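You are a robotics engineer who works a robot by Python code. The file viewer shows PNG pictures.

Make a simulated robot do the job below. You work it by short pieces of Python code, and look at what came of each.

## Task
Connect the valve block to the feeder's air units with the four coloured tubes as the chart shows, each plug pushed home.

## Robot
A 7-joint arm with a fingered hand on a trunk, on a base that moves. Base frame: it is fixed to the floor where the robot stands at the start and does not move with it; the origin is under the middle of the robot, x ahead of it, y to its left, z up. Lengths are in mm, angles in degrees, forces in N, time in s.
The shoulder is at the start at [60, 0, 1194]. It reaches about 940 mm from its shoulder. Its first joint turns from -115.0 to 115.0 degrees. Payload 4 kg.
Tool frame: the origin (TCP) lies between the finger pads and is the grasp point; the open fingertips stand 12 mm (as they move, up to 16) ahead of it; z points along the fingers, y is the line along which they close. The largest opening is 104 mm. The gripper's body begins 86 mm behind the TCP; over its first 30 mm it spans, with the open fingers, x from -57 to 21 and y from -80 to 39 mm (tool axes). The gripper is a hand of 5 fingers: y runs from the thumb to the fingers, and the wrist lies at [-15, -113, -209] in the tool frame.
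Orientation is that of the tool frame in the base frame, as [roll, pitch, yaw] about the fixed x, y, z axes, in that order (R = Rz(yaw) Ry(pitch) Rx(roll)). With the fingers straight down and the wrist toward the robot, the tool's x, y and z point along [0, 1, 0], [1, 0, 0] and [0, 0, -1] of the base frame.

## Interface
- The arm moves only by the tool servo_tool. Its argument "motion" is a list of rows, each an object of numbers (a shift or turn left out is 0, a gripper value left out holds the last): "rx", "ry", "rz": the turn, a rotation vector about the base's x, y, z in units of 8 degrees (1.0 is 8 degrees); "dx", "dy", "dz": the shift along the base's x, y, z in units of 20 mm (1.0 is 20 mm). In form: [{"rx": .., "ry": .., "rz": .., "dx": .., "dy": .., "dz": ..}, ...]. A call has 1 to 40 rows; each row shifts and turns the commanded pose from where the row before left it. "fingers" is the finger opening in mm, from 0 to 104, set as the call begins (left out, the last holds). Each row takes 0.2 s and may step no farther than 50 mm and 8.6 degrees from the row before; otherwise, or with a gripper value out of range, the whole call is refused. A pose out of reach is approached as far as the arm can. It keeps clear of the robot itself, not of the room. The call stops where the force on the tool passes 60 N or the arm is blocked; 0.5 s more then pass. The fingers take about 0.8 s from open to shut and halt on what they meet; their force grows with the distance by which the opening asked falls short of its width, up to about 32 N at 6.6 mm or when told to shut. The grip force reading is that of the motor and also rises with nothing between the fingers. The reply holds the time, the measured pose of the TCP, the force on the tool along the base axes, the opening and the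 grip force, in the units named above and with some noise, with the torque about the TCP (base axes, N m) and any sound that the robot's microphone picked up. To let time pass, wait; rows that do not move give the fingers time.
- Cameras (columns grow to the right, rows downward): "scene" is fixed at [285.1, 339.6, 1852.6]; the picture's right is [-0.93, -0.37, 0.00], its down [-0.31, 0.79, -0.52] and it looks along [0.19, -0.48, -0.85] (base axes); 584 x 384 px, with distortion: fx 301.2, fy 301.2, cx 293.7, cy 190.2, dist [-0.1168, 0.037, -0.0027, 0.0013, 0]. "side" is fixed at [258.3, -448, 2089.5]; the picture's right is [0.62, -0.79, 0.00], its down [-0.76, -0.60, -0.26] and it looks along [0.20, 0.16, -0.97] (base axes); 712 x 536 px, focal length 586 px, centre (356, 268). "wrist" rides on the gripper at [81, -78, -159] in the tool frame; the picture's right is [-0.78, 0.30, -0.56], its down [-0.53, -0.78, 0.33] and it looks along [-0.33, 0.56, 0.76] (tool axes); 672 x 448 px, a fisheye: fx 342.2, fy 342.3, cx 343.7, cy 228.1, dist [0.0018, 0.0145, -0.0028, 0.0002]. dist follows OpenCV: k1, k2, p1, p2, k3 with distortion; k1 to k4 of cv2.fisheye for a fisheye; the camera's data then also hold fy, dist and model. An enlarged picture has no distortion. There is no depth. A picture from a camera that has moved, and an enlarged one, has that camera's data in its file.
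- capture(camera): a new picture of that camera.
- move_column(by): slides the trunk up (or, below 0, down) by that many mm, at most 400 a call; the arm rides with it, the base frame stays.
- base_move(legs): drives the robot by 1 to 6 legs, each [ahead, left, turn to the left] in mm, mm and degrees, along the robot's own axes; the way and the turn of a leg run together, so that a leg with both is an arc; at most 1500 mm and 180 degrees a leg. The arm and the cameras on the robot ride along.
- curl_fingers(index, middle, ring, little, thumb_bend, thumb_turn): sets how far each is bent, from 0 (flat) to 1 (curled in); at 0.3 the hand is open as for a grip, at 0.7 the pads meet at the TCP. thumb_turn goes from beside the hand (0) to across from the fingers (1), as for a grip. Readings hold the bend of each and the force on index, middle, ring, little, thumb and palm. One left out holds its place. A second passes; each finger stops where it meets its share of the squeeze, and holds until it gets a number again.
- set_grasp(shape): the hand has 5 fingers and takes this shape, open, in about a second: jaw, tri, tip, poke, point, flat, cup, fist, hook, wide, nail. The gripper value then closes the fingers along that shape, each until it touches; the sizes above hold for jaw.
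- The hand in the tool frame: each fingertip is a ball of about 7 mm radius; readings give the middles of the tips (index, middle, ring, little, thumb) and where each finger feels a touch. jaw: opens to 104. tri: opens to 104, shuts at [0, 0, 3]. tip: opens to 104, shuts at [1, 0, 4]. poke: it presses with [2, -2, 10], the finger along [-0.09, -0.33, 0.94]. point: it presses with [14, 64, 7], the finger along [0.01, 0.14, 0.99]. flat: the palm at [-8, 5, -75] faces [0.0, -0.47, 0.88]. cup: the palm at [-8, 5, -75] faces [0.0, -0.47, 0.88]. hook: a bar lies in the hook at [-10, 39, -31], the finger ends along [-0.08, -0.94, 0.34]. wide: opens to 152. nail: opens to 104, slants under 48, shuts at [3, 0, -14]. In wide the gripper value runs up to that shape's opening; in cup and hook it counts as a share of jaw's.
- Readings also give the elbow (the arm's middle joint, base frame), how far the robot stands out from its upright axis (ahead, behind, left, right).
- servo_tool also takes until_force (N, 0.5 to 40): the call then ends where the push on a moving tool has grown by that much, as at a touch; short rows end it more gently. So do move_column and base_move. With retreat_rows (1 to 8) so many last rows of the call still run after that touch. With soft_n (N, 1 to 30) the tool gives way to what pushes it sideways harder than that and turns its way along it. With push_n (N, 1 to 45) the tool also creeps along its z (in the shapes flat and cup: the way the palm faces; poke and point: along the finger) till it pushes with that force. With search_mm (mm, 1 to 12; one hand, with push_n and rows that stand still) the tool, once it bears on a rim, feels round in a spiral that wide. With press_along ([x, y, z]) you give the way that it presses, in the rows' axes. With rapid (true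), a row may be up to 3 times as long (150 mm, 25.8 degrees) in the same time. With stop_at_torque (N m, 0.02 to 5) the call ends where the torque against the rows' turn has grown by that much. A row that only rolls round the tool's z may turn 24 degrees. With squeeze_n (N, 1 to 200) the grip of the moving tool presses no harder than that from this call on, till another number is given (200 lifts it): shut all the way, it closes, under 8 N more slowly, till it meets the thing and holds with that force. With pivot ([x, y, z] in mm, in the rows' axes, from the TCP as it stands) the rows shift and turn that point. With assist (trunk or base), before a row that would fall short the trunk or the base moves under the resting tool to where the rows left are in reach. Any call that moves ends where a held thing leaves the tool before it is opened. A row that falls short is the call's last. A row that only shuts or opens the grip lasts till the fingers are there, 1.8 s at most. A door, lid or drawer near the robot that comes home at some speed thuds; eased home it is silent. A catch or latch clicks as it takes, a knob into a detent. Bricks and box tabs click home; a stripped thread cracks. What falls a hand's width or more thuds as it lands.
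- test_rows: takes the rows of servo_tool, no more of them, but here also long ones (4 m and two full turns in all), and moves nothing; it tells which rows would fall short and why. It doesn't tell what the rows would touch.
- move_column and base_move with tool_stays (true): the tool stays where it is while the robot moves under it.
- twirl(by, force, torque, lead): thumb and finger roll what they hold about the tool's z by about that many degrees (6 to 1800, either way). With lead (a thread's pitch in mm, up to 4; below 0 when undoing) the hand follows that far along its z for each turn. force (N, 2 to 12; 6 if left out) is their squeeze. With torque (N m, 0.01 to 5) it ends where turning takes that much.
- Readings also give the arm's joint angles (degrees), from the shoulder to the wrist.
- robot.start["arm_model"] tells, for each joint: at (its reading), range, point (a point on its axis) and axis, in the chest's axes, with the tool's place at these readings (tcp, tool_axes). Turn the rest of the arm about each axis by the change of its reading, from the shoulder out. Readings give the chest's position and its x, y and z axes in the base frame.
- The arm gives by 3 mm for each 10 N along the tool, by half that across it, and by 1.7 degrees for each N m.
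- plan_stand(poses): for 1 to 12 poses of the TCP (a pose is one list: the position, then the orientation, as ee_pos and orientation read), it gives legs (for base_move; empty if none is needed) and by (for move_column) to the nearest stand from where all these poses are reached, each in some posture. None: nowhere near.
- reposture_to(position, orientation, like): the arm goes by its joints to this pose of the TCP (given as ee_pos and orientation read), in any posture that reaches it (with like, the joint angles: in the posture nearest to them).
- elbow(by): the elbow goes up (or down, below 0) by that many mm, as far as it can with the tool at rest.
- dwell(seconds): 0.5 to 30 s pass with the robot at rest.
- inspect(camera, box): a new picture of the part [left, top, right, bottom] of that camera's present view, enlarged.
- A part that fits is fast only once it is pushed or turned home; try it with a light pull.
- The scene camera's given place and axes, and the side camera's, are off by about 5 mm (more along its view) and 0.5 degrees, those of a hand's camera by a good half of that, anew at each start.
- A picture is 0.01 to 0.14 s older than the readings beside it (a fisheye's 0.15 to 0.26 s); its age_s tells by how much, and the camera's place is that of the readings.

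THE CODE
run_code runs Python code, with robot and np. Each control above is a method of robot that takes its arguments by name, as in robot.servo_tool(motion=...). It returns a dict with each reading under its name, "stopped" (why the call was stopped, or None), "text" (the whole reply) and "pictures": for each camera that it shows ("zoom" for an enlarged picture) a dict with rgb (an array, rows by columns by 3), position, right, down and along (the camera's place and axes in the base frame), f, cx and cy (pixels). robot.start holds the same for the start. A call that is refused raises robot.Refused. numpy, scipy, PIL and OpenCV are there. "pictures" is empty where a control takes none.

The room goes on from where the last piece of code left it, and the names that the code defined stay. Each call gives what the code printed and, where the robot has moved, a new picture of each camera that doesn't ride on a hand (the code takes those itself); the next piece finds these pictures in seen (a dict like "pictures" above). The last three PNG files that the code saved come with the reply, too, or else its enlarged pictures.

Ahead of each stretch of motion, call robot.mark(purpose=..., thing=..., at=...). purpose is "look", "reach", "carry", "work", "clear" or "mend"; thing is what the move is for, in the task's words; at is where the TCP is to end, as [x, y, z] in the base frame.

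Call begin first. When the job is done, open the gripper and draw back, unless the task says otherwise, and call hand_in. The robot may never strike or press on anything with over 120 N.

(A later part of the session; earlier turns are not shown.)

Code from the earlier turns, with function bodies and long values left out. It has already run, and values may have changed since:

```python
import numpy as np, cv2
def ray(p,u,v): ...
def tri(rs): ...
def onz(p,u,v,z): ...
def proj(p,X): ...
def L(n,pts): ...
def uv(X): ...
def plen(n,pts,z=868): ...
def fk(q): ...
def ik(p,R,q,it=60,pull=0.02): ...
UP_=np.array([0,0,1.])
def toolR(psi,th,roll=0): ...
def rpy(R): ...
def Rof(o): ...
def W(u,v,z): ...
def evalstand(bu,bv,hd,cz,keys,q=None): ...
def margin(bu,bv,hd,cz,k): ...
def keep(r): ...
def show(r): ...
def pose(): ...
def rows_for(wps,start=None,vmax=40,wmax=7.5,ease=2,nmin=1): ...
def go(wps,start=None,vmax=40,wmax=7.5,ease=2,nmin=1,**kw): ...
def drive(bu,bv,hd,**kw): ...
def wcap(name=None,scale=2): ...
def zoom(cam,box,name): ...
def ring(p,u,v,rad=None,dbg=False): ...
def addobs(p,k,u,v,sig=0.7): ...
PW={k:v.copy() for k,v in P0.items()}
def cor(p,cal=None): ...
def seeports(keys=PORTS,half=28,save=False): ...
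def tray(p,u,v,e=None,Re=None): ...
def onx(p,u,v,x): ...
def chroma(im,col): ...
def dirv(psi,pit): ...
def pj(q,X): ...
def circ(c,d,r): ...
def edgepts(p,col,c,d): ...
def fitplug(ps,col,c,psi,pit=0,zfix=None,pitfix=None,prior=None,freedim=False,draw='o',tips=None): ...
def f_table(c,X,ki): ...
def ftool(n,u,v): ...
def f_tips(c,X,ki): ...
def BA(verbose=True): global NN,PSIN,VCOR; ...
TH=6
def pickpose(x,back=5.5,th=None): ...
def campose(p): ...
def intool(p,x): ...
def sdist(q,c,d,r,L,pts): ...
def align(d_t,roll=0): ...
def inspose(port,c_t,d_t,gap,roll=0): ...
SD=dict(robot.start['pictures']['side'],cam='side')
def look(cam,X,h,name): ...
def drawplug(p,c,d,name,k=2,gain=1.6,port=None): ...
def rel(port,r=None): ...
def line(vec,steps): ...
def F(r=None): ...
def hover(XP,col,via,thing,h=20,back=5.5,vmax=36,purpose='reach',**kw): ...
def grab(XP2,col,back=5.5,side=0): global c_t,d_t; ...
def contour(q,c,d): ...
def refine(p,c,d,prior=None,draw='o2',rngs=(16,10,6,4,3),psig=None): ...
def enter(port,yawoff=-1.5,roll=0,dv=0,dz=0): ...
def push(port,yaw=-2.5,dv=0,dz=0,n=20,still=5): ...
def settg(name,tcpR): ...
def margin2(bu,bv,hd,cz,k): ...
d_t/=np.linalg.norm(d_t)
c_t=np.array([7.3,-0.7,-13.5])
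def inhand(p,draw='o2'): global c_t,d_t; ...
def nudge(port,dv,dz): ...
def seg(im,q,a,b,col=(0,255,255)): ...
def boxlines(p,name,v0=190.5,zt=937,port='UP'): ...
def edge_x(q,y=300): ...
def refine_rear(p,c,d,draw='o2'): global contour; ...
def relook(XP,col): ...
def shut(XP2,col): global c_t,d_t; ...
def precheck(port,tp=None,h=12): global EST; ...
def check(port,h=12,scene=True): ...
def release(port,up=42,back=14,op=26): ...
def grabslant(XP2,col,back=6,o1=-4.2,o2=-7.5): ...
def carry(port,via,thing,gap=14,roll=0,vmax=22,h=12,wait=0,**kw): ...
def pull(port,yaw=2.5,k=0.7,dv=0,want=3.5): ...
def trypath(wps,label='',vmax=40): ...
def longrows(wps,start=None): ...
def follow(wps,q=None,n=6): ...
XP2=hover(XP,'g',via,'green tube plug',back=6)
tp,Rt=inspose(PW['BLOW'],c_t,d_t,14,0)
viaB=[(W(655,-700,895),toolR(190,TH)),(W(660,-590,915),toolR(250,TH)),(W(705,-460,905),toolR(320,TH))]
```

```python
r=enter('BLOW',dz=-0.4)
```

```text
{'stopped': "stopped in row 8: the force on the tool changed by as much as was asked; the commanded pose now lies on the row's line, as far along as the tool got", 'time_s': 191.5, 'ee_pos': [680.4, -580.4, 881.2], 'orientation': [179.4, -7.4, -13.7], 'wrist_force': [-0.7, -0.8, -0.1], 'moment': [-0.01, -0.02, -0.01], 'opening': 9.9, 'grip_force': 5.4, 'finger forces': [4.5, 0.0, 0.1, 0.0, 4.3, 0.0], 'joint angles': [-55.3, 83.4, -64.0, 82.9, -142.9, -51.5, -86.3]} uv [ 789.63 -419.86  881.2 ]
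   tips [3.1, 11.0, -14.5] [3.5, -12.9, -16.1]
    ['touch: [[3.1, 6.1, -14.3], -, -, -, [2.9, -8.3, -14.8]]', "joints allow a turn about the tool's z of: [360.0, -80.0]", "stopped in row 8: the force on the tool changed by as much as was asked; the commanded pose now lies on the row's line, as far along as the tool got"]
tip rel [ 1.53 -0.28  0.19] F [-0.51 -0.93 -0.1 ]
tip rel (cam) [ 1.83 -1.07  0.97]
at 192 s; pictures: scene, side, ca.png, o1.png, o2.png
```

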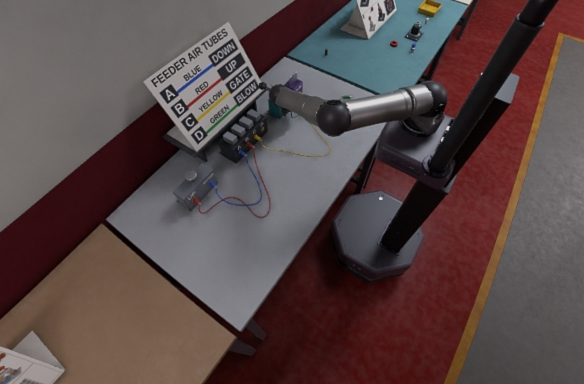

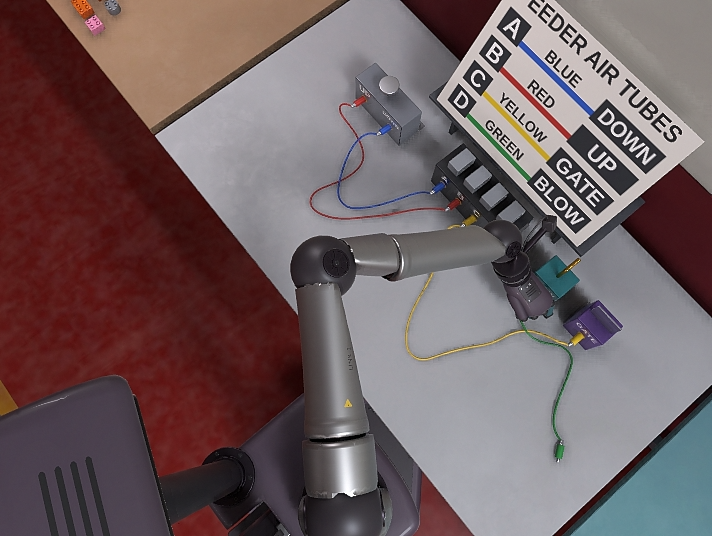

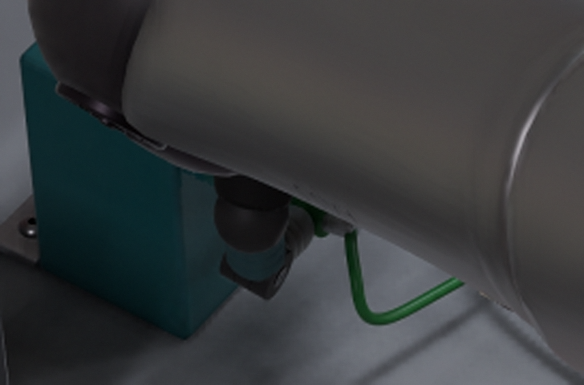

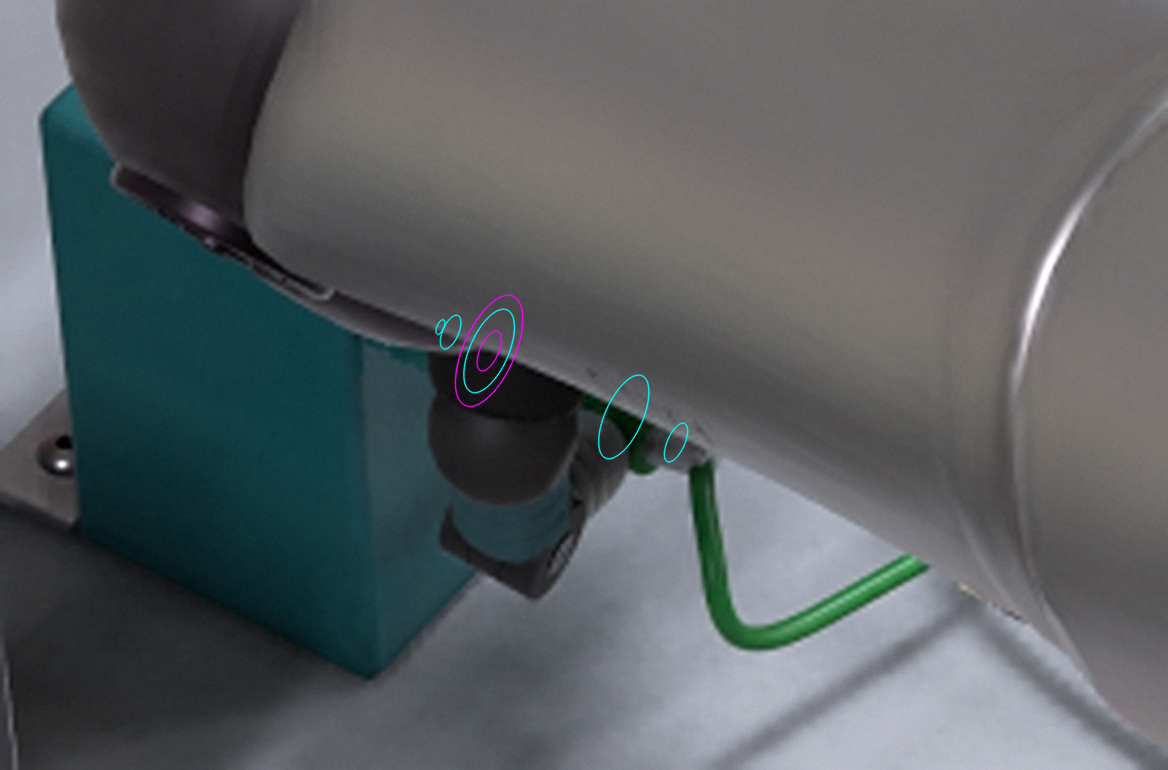

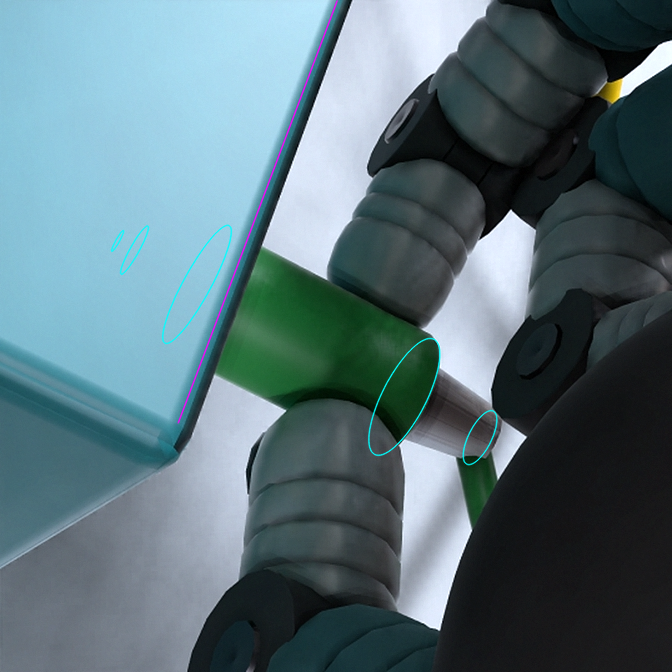

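```python
r=push('BLOW',yaw=-3,dv=-0.6,dz=0)
```

```text
{'stopped': None, 'time_s': 193.3, 'ee_pos': [688.8, -583.2, 880.3], 'orientation': [179.4, -7.1, -16.9], 'wrist_force': [-14.8, 3.6, 1.2], 'moment': [-0.05, -0.26, -0.03], 'opening': 7.7, 'grip_force': 25.0, 'finger forces': [21.5, 0.0, 0.0, 0.1, 21.5, 0.0], 'joint angles': [-53.0, 84.7, -64.6, 78.4, -143.1, -55.7, -83.3]} uv [ 798.44 -420.79  880.3 ]
   tips [3.2, 10.0, -13.7] [-0.5, -12.7, -15.7]
    ['mean force: [-11.65, 1.19, 0.83]', 'touch: [[3.0, 7.0, -14.4], -, -, -, [0.9, -7.7, -16.8]]', "joints allow a turn about the tool's z of: [360.0, -80.0]", 'heard: snap']
tip rel [10.33 -2.93 -0.87] F [-11.63  -1.35   0.83]
tip rel (cam) [12.54 -3.73 -0.68]
at 193 s; pictures: scene, side, ca.png, o1.png, o2.png
```

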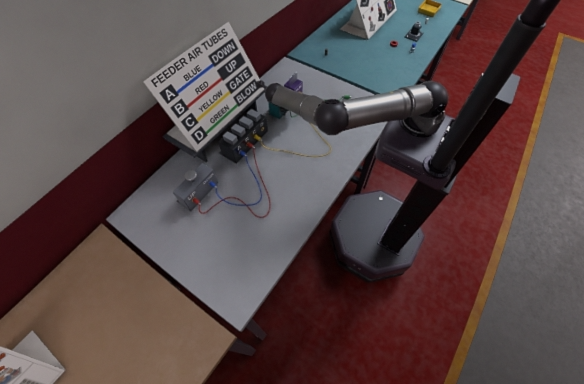

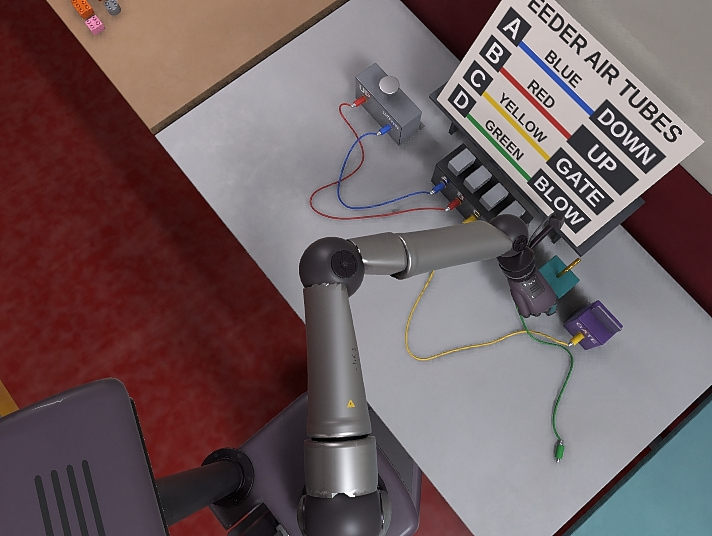

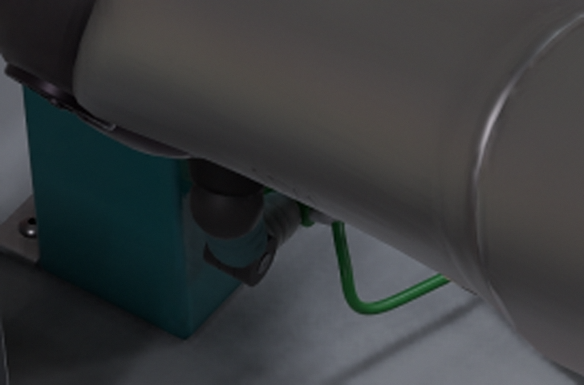

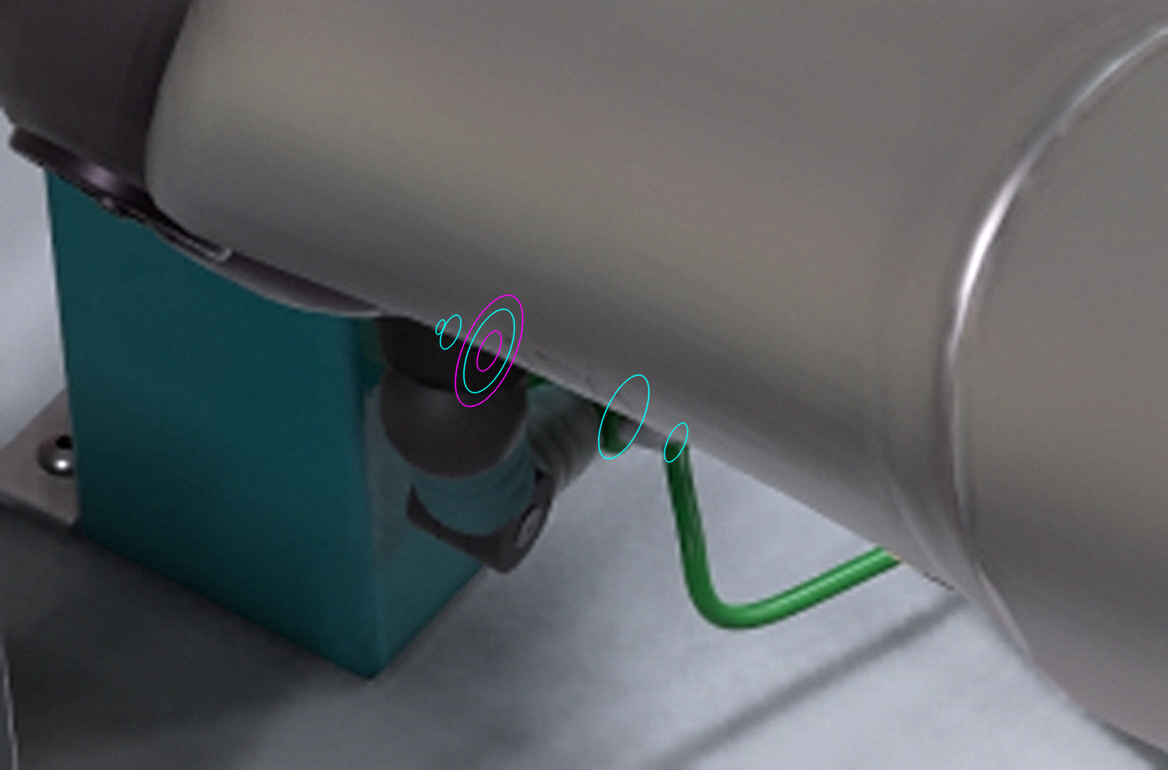

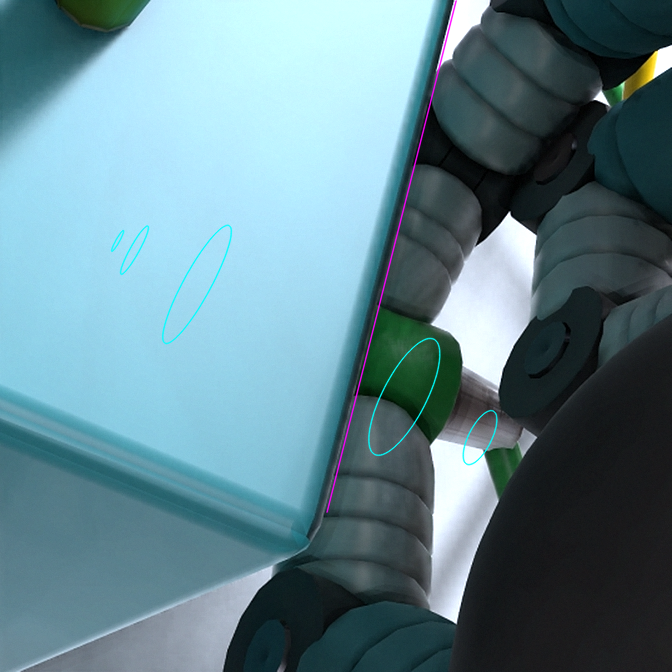

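```python
r=pull('BLOW',yaw=3,k=0.7,dv=0.6)
```

```text
{'stopped': None, 'time_s': 194.7, 'ee_pos': [685.9, -581.9, 880.5], 'orientation': [179.9, -7.4, -13.6], 'wrist_force': [5.7, -2.6, 0.2], 'moment': [0.01, 0.05, 0.0], 'opening': 7.6, 'grip_force': 24.8, 'finger forces': [22.6, 0.1, 0.0, 0.0, 21.8, 0.0], 'joint angles': [-54.5, 83.3, -63.9, 81.9, -142.9, -51.8, -86.6]} uv [ 795.33 -420.14  880.5 ]
   tips [4.3, 11.2, -13.9] [4.0, -12.1, -15.5]
    ['mean force: [4.08, -2.17, -0.09]', 'touch: [[3.7, 6.5, -14.2], -, -, -, [2.9, -8.2, -14.6]]', "joints allow a turn about the tool's z of: [360.0, -80.0]"]
back 13.10971783522952 F [ 4.45 -1.24 -0.09] tip rel [ 7.22 -0.59 -0.51]
at 195 s; pictures: scene, side
```

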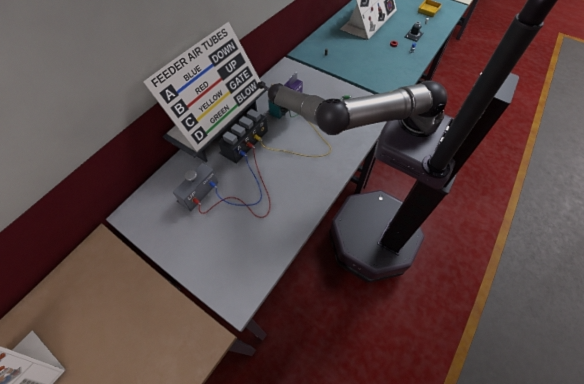

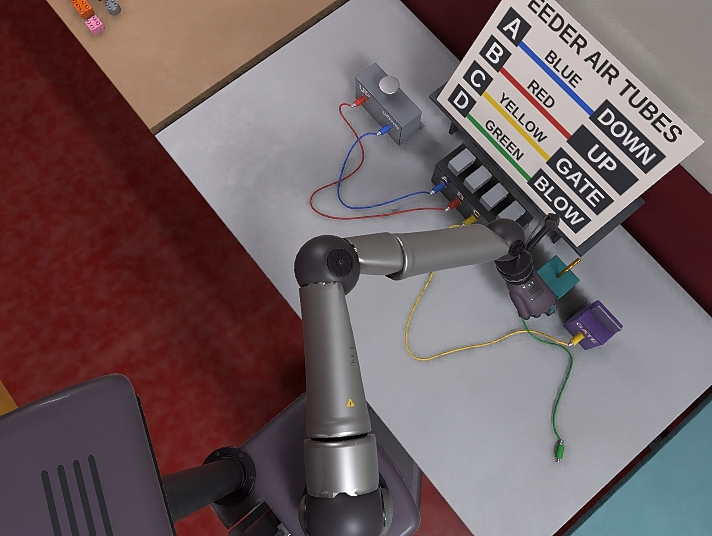

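```python
X0=onz(cor(SD),559.5,450,858); print(uv(X0))
pb=look('side',X0,24,'sa')
a=onz(cor(SD),561,441,858); b=onz(cor(SD),558,461,858); psi0=np.degrees(np.arctan2(*(b-a)[[1,0]])); print(psi0)
XP=fitplug([pb],'g',X0,psi0,zfix=858,pitfix=(0,.1),draw='o2'); print(uv(XP[:3]),XP[3:])
p1=zoom('side',[490,300,610,390],'sb')
p2=zoom('wrist',[250,60,500,310],'wa')
```

```text
[ 634.57 -682.12  858.  ]
-155.7757572510192
[ 632.84 -684.74  858.  ] [-158.18   -0.01    6.82   25.77]
at 195 s; pictures: o2.png, sb.png, wa.png
```

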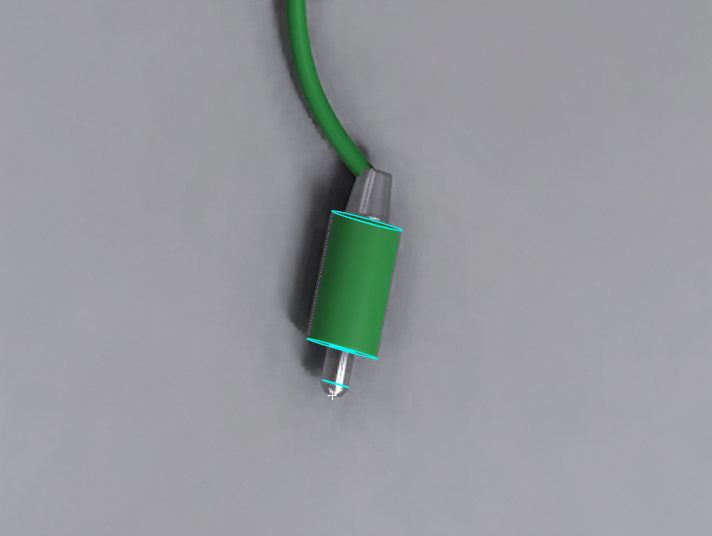

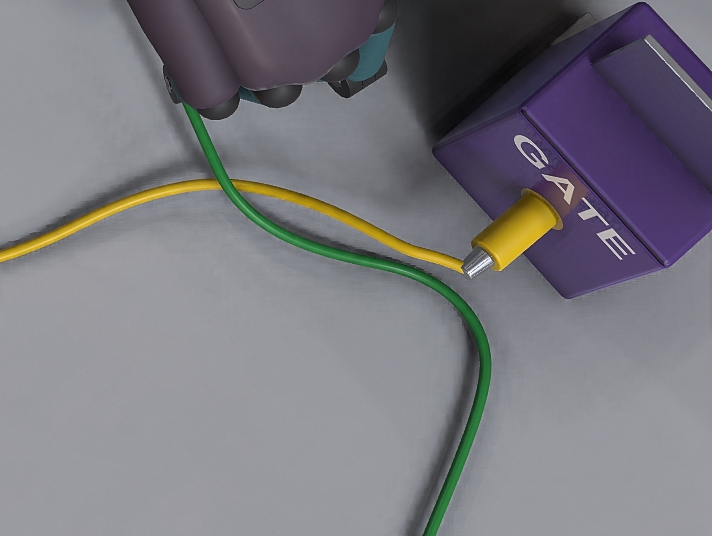

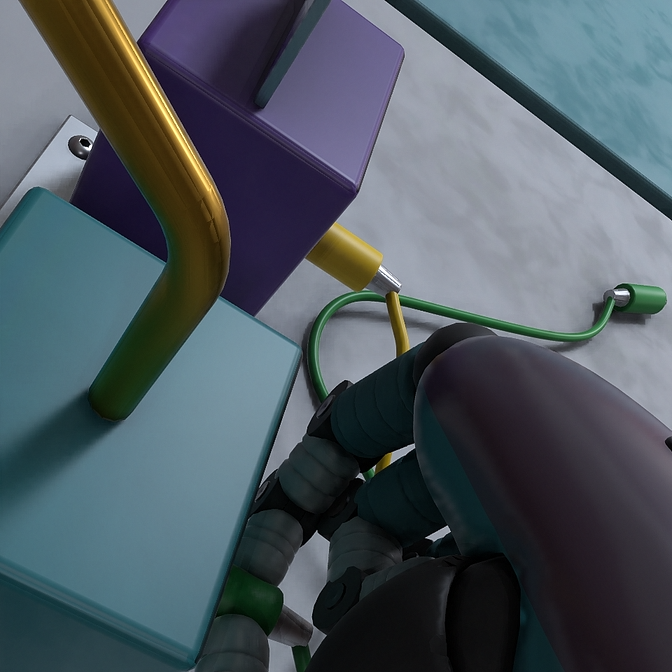

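```python
XP[3]+=360
r=release('BLOW',up=44,back=20,op=26)
via=[(W(725,-500,935),toolR(300,TH)),(W(668,-625,912),toolR(235,TH))]
XP2=hover(XP,'g',via,'second green tube plug',back=6)
```

```text
{'stopped': None, 'time_s': 198.4, 'ee_pos': [663.5, -576.8, 924.1], 'orientation': [179.8, -7.3, -13.6], 'wrist_force': [0.2, 0.2, 0.1], 'moment': [-0.02, -0.01, 0.02], 'opening': 26.8, 'grip_force': 0.0, 'finger forces': [0.0, 0.1, 0.0, 0.0, 0.0, 0.1], 'joint angles': [-59.1, 79.5, -68.3, 88.4, -141.6, -53.6, -91.0]} uv [ 772.36 -420.    924.1 ]
   tips [2.7, 20.8, -14.0] [1.6, -20.7, -15.1]
    ["joints allow a turn about the tool's z of: [360.0, -80.0]"]
{'stopped': None, 'time_s': 203.9, 'ee_pos': [476.6, -801.4, 865.6], 'orientation': [179.7, -5.9, -158.3], 'wrist_force': [0.2, -0.9, 0.5], 'moment': [-0.04, -0.02, 0.0], 'opening': 26.7, 'grip_force': 0.0, 'finger forces': [0.0, 0.1, 0.1, 0.0, 0.0, 0.1], 'joint angles': [-1.0, 86.8, -63.7, 72.6, -113.8, -101.9, -8.7]} uv [ 638.34 -679.64  865.6 ]
   tips [2.7, 20.8, -14.0] [1.6, -20.7, -15.1]
    ["joints allow a turn about the tool's z of: [360.0, -190.0]"]
plug [ 632.54 -685.73  857.92] [201.79  -0.01   6.76  25.71] (array([7.44, 0.95, 7.59]), array([0.99, 0.  , 0.1 ]), (np.float64(0.0), np.float64(5.9)))
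at 204 s; pictures: scene, side, wp.png, o1.png
```

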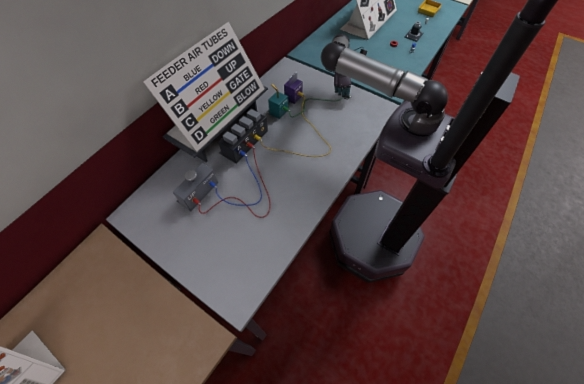

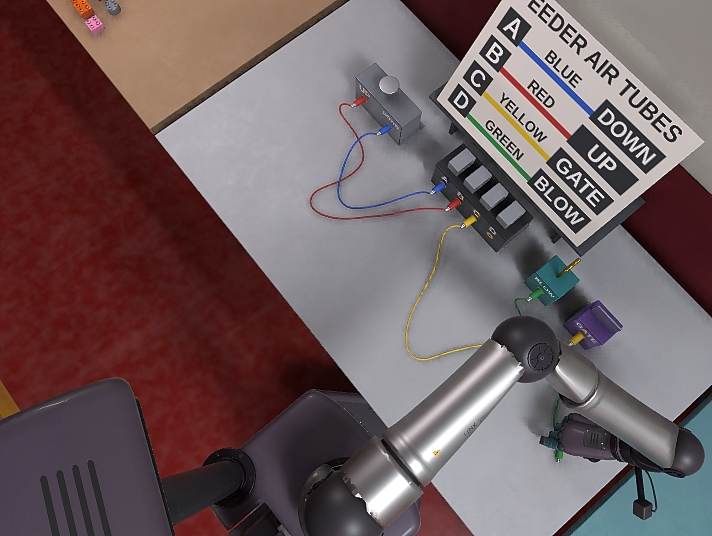

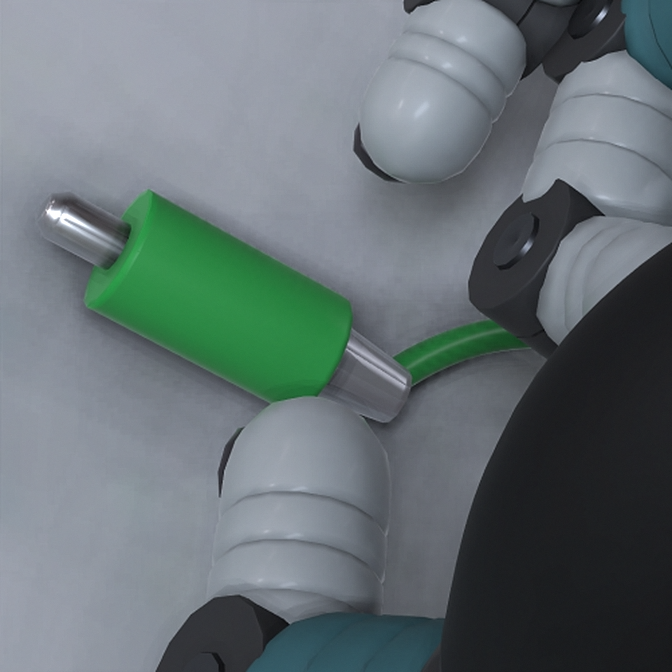

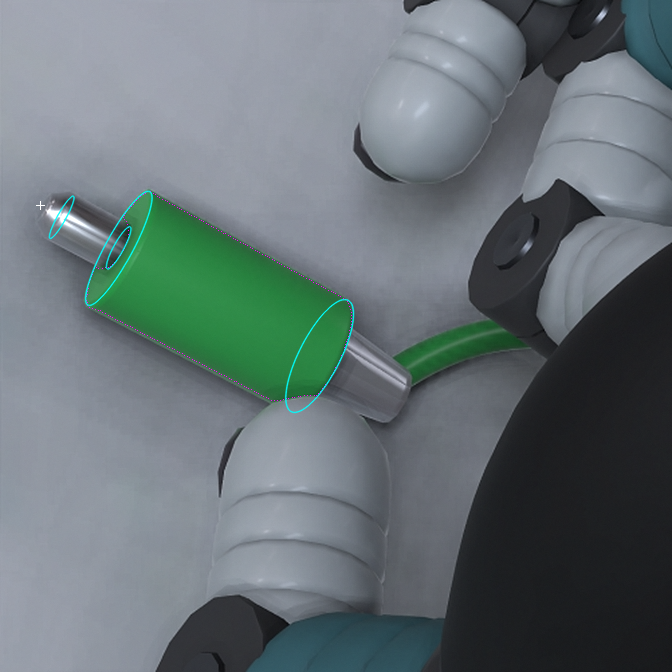

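```python
ROLL=18
tp,Rt=inspose(PW['D'],np.array([10,-0.5,-13.5]),np.array([0.994,0,0.11]),14,ROLL)
viaD=[(W(630,-620,895),toolR(225,TH,2)),(W(640,-450,915),toolR(280,TH,9)),(W(700,-300,905),toolR(330,TH,16))]
follow(viaD+[(tp,Rt),(tp+NN*28,Rt)])
rows=trypath(viaD+[(tp,Rt),(tp+NN*28,Rt)],'D')
print(uv(tp), 'wrist',uv(tp+Rt@np.array([-15,-113,-209.])),'cam',uv(tp+NN*24+Rt@np.array([81,-78,-159.])))
ok=grab(XP2,'g',back=6); print(ok)
```

```text
[ -17.   80.  -63.   85. -124.  -94.  -24.] 0.0 0.0 elbow [ 592. -366. 1255.]
[ -54.   73.  -64.  100. -132.  -75.  -48.] 0.0 0.0 elbow [ 455. -193. 1297.]
[ -69.   74.  -63.   93. -131.  -61.  -74.] 0.0 0.0 elbow [ 381. -152. 1293.]
[ -62.   81.  -64.   78. -126.  -60.  -87.] 0.0 0.0 elbow [ 420. -159. 1250.]
[ -59.   85.  -68.   72. -122.  -64.  -88.] 0.0 0.0 elbow [ 438. -166. 1226.]
D 22 every row is in reach
fingertips at the last pose, as now bent (base frame): [[724.0, -451.0, 888.0], [713.0, -435.0, 926.0], [696.0, -430.0, 932.0], [683.0, -428.0, 938.0], [732.0, -413.0, 902.0]]
[ 774.83 -260.27  881.46] wrist [ 737.15 -216.3  1112.37] cam [ 861.96 -238.11 1064.34]
{'stopped': "stopped in row 7: the force on the tool changed by as much as was asked; the commanded pose now lies on the row's line, as far along as the tool got", 'time_s': 206.1, 'ee_pos': [474.0, -799.6, 844.0], 'orientation': [-179.9, -5.8, -158.3], 'wrist_force': [-0.6, -0.2, 0.3], 'moment': [-0.02, 0.0, 0.01], 'opening': 26.7, 'grip_force': 0.0, 'finger forces': [0.1, 0.0, 0.1, 0.0, 0.0, 0.0], 'joint angles': [-1.0, 88.7, -62.5, 72.6, -112.5, -99.6, -8.8]} uv [ 635.41 -678.45  844.  ]
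   tips [2.7, 20.8, -14.0] [1.6, -20.7, -15.1]
    ["joints allow a turn about the tool's z of: [360.0, -190.0]", "stopped in row 7: the force on the tool changed by as much as was asked; the commanded pose now lies on the row's line, as far along as the tool got"]
{'stopped': None, 'time_s': 207.8, 'ee_pos': [473.9, -799.9, 843.7], 'orientation': [-179.9, -5.9, -158.3], 'wrist_force': [0.5, -0.5, 3.5], 'moment': [0.01, 0.01, 0.01], 'opening': 9.1, 'grip_force': 5.1, 'finger forces': [6.5, 0.1, 0.1, 0.0, 5.8, 0.0], 'joint angles': [-1.0, 88.7, -62.5, 72.4, -112.5, -99.6, -8.7]} uv [ 635.38 -678.76  843.7 ]
   tips [4.4, 10.7, -14.7] [3.3, -14.7, -15.1]
    ['touch: [[4.7, 7.0, -12.1], -, -, -, [3.0, -8.0, -14.1]]', "joints allow a turn about the tool's z of: [360.0, -190.0]"]
by colour [  7.56  -0.82 -13.36] (np.float64(-1.4), np.float64(6.0)) ec z 842.9635008171146
in hand [  7.57  -0.84 -13.45] (np.float64(-1.5), np.float64(6.2)) raw pinch depth -16.0 used -13.9
True
at 208 s; pictures: scene, side, wg.png, o2.png
```

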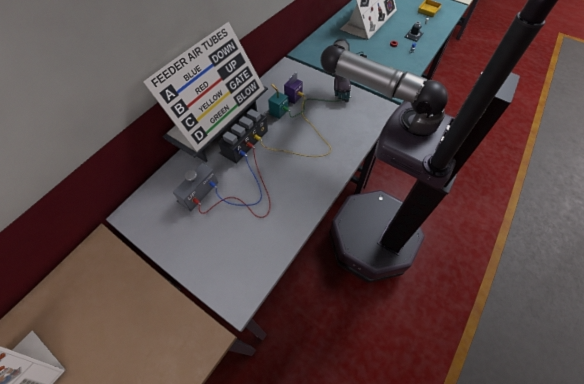

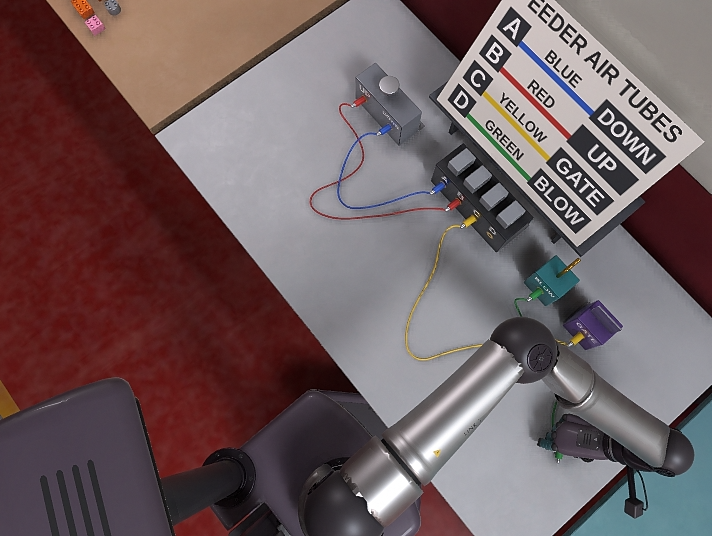

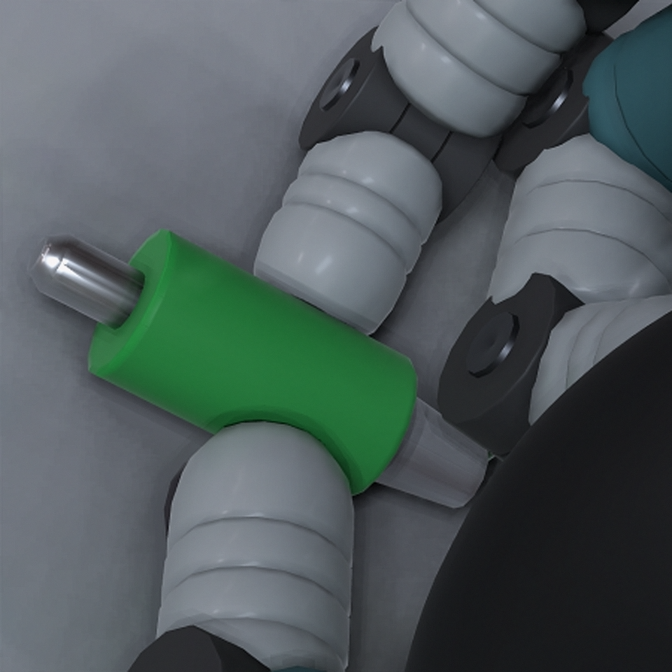

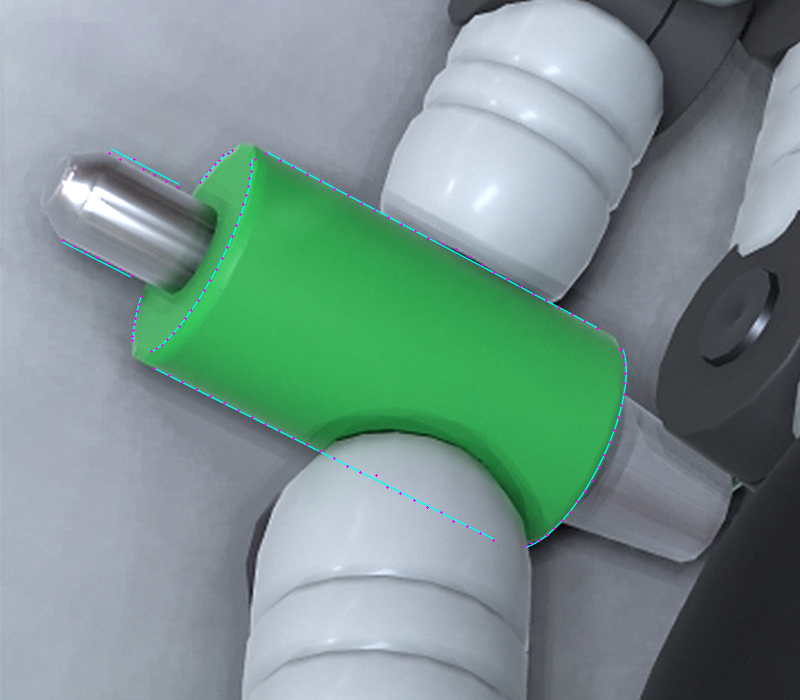

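```python
r=carry('D',viaD,'green tube plug to D',vmax=30,wait=1,roll=ROLL,gap=16,h=14)
```

```text
25 rows
{'stopped': None, 'time_s': 213.9, 'ee_pos': [700.1, -421.7, 881.7], 'orientation': [-162.1, -5.6, -16.5], 'wrist_force': [0.7, -1.4, -0.4], 'moment': [-0.03, 0.02, 0.0], 'opening': 8.9, 'grip_force': 5.2, 'finger forces': [4.8, 0.0, 0.1, 0.1, 5.0, 0.1], 'joint angles': [-60.0, 77.3, -58.5, 77.7, -133.3, -58.0, -82.6]} uv [ 774.62 -260.65  881.7 ]
   tips [2.8, 10.4, -13.6] [3.3, -14.7, -15.1]
    ['touch: [[3.6, 6.4, -14.2], -, -, -, [2.3, -7.0, -15.4]]', "joints allow a turn about the tool's z of: [360.0, -80.0]"]
in hand [  7.    -0.56 -12.56] (np.float64(-0.4), np.float64(5.5)) raw pinch depth -14.6 used -12.9
  tip rel [-15.55  -0.77  -0.67]
  tip rel [-17.14  -0.61  -0.77]
  tip rel [-16.55  -0.51  -0.75]
  tip rel [-16.39  -0.66  -0.73]
  heading err -1.6160607521447794 pitch 0.503035937109164
at 214 s; pictures: scene, side, ca.png, o2.png, o1.png
```

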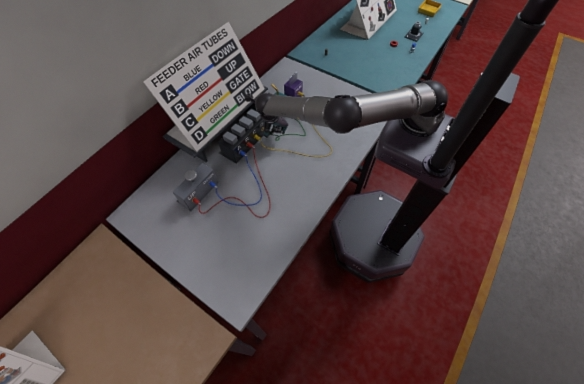

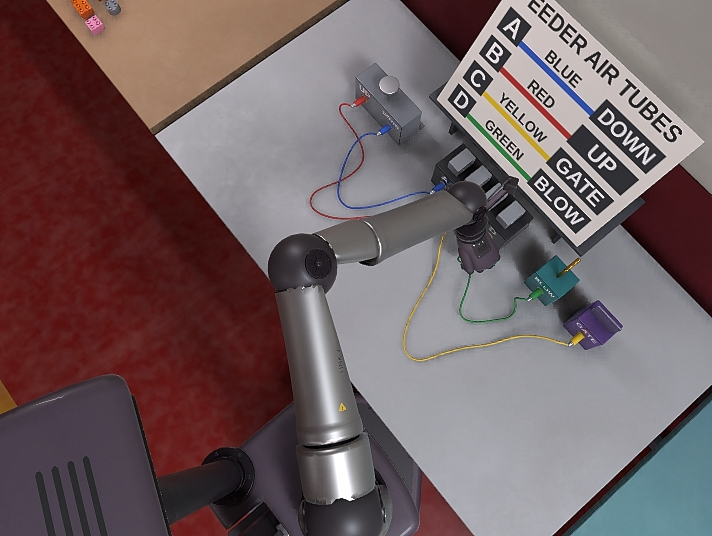

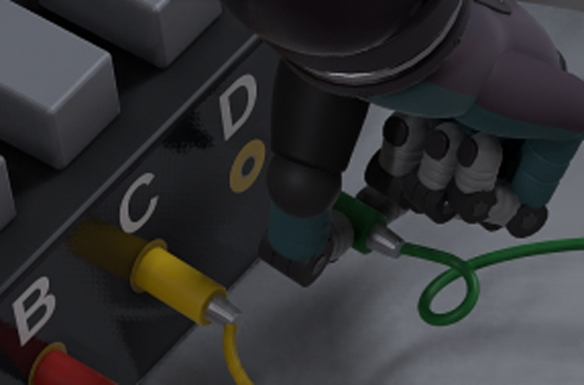

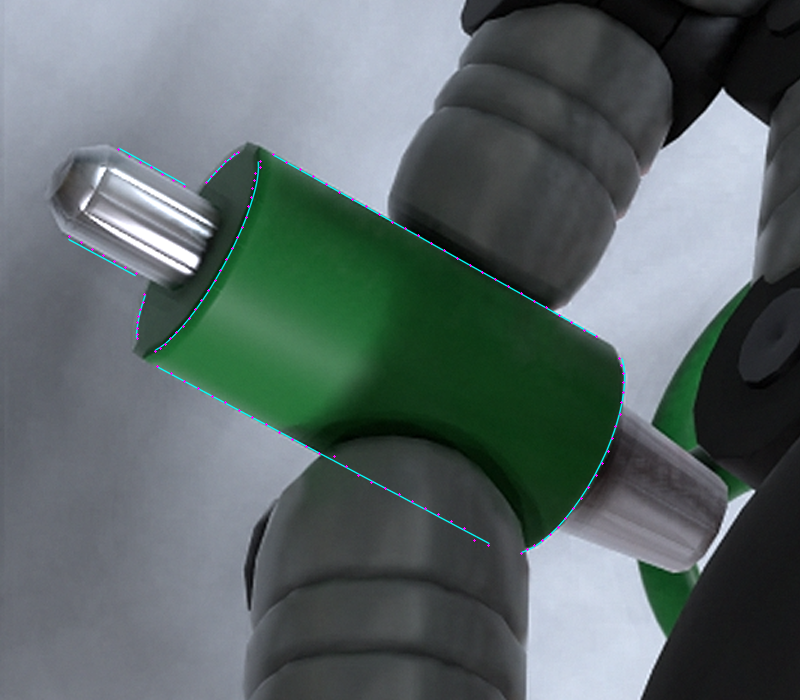

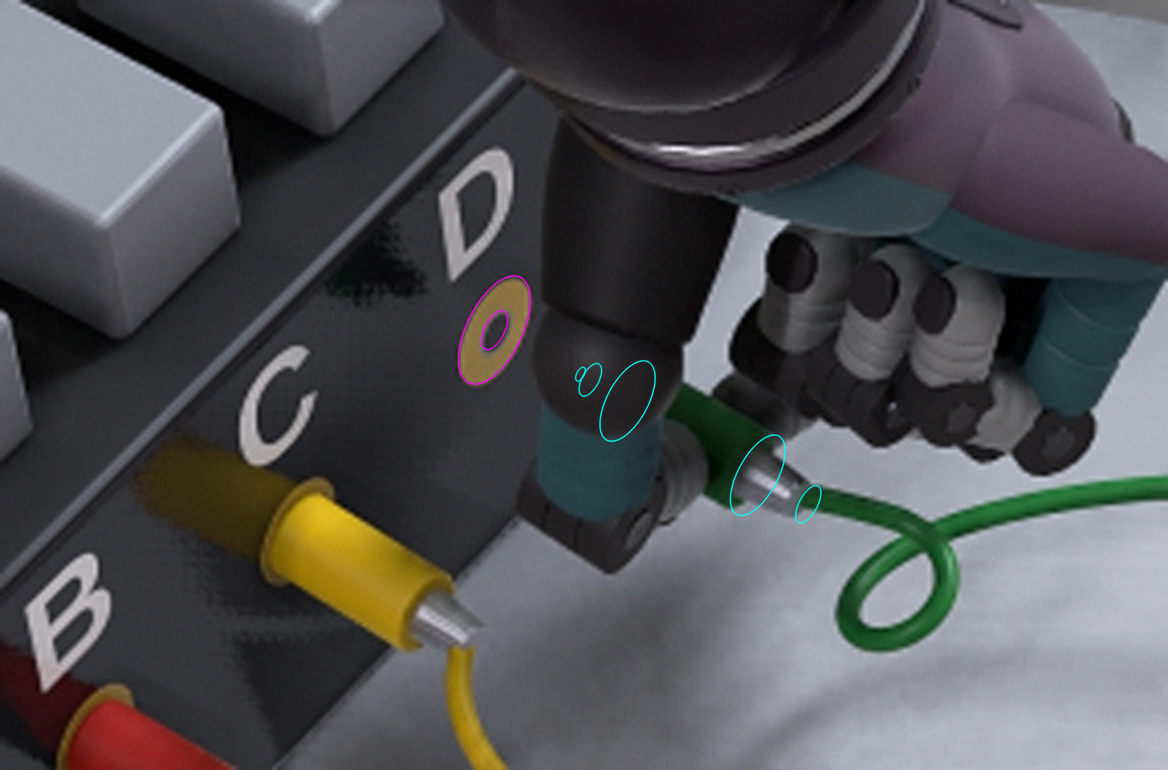

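```python
p1=zoom('side',[430,225,570,335],'sb')
p2=zoom('wrist',[250,130,520,400],'wa')
p3=zoom('scene',[255,105,325,160],'sc')
```

```text
at 214 s; pictures: sb.png, wa.png, sc.png
```

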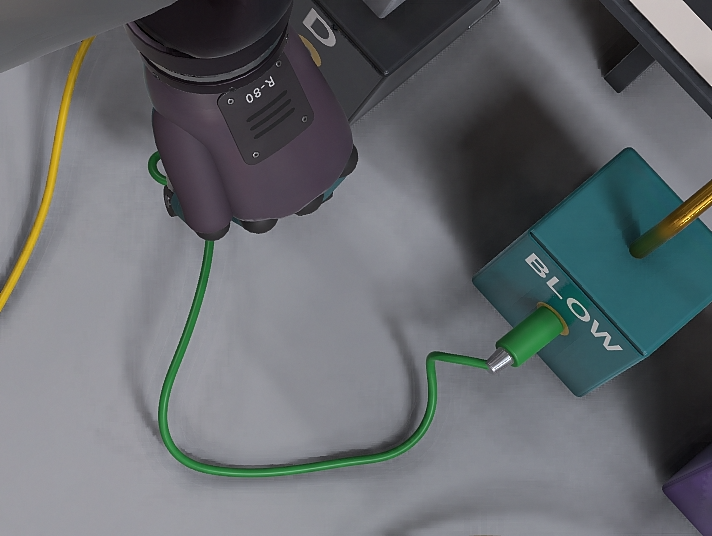

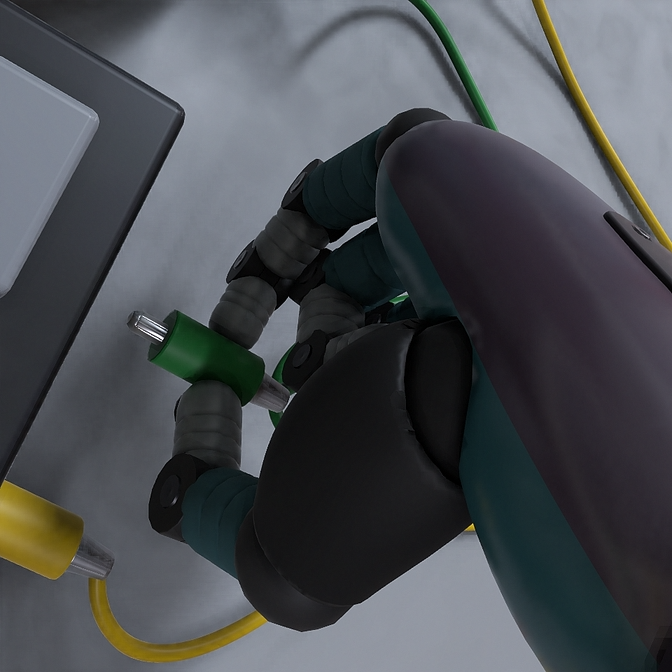

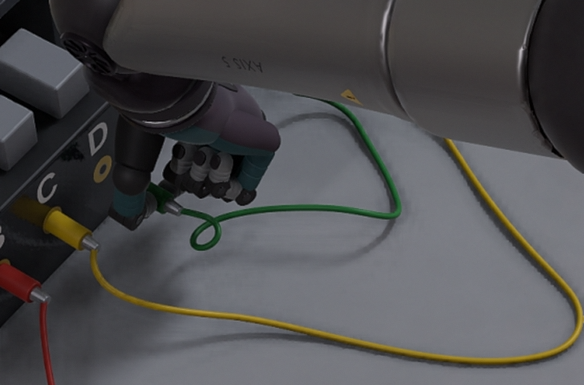

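```python
r=enter('D',dz=-0.6,roll=ROLL)
```

```text
{'stopped': "stopped in row 9: the force on the tool changed by as much as was asked; the commanded pose now lies on the row's line, as far along as the tool got", 'time_s': 216.3, 'ee_pos': [717.8, -425.1, 882.8], 'orientation': [-161.9, -5.2, -16.0], 'wrist_force': [-0.9, 0.2, -1.0], 'moment': [-0.03, 0.05, 0.0], 'opening': 8.9, 'grip_force': 4.9, 'finger forces': [5.0, 0.0, 0.1, 0.1, 4.7, 0.1], 'joint angles': [-57.2, 78.2, -58.5, 73.4, -133.7, -59.7, -82.7]} uv [ 792.63 -260.15  882.8 ]
   tips [2.8, 10.4, -13.6] [3.3, -14.7, -15.1]
    ['touch: [[2.6, 6.5, -14.4], -, -, -, [4.1, -7.8, -15.3]]', "joints allow a turn about the tool's z of: [360.0, -80.0]", "stopped in row 9: the force on the tool changed by as much as was asked; the commanded pose now lies on the row's line, as far along as the tool got"]
tip rel [1.01 0.04 0.1 ] F [-0.92  0.   -1.  ]
tip rel (cam) [ 2.24 -1.79 -0.3 ]
at 216 s; pictures: scene, side, ca.png, o1.png, o2.png
```

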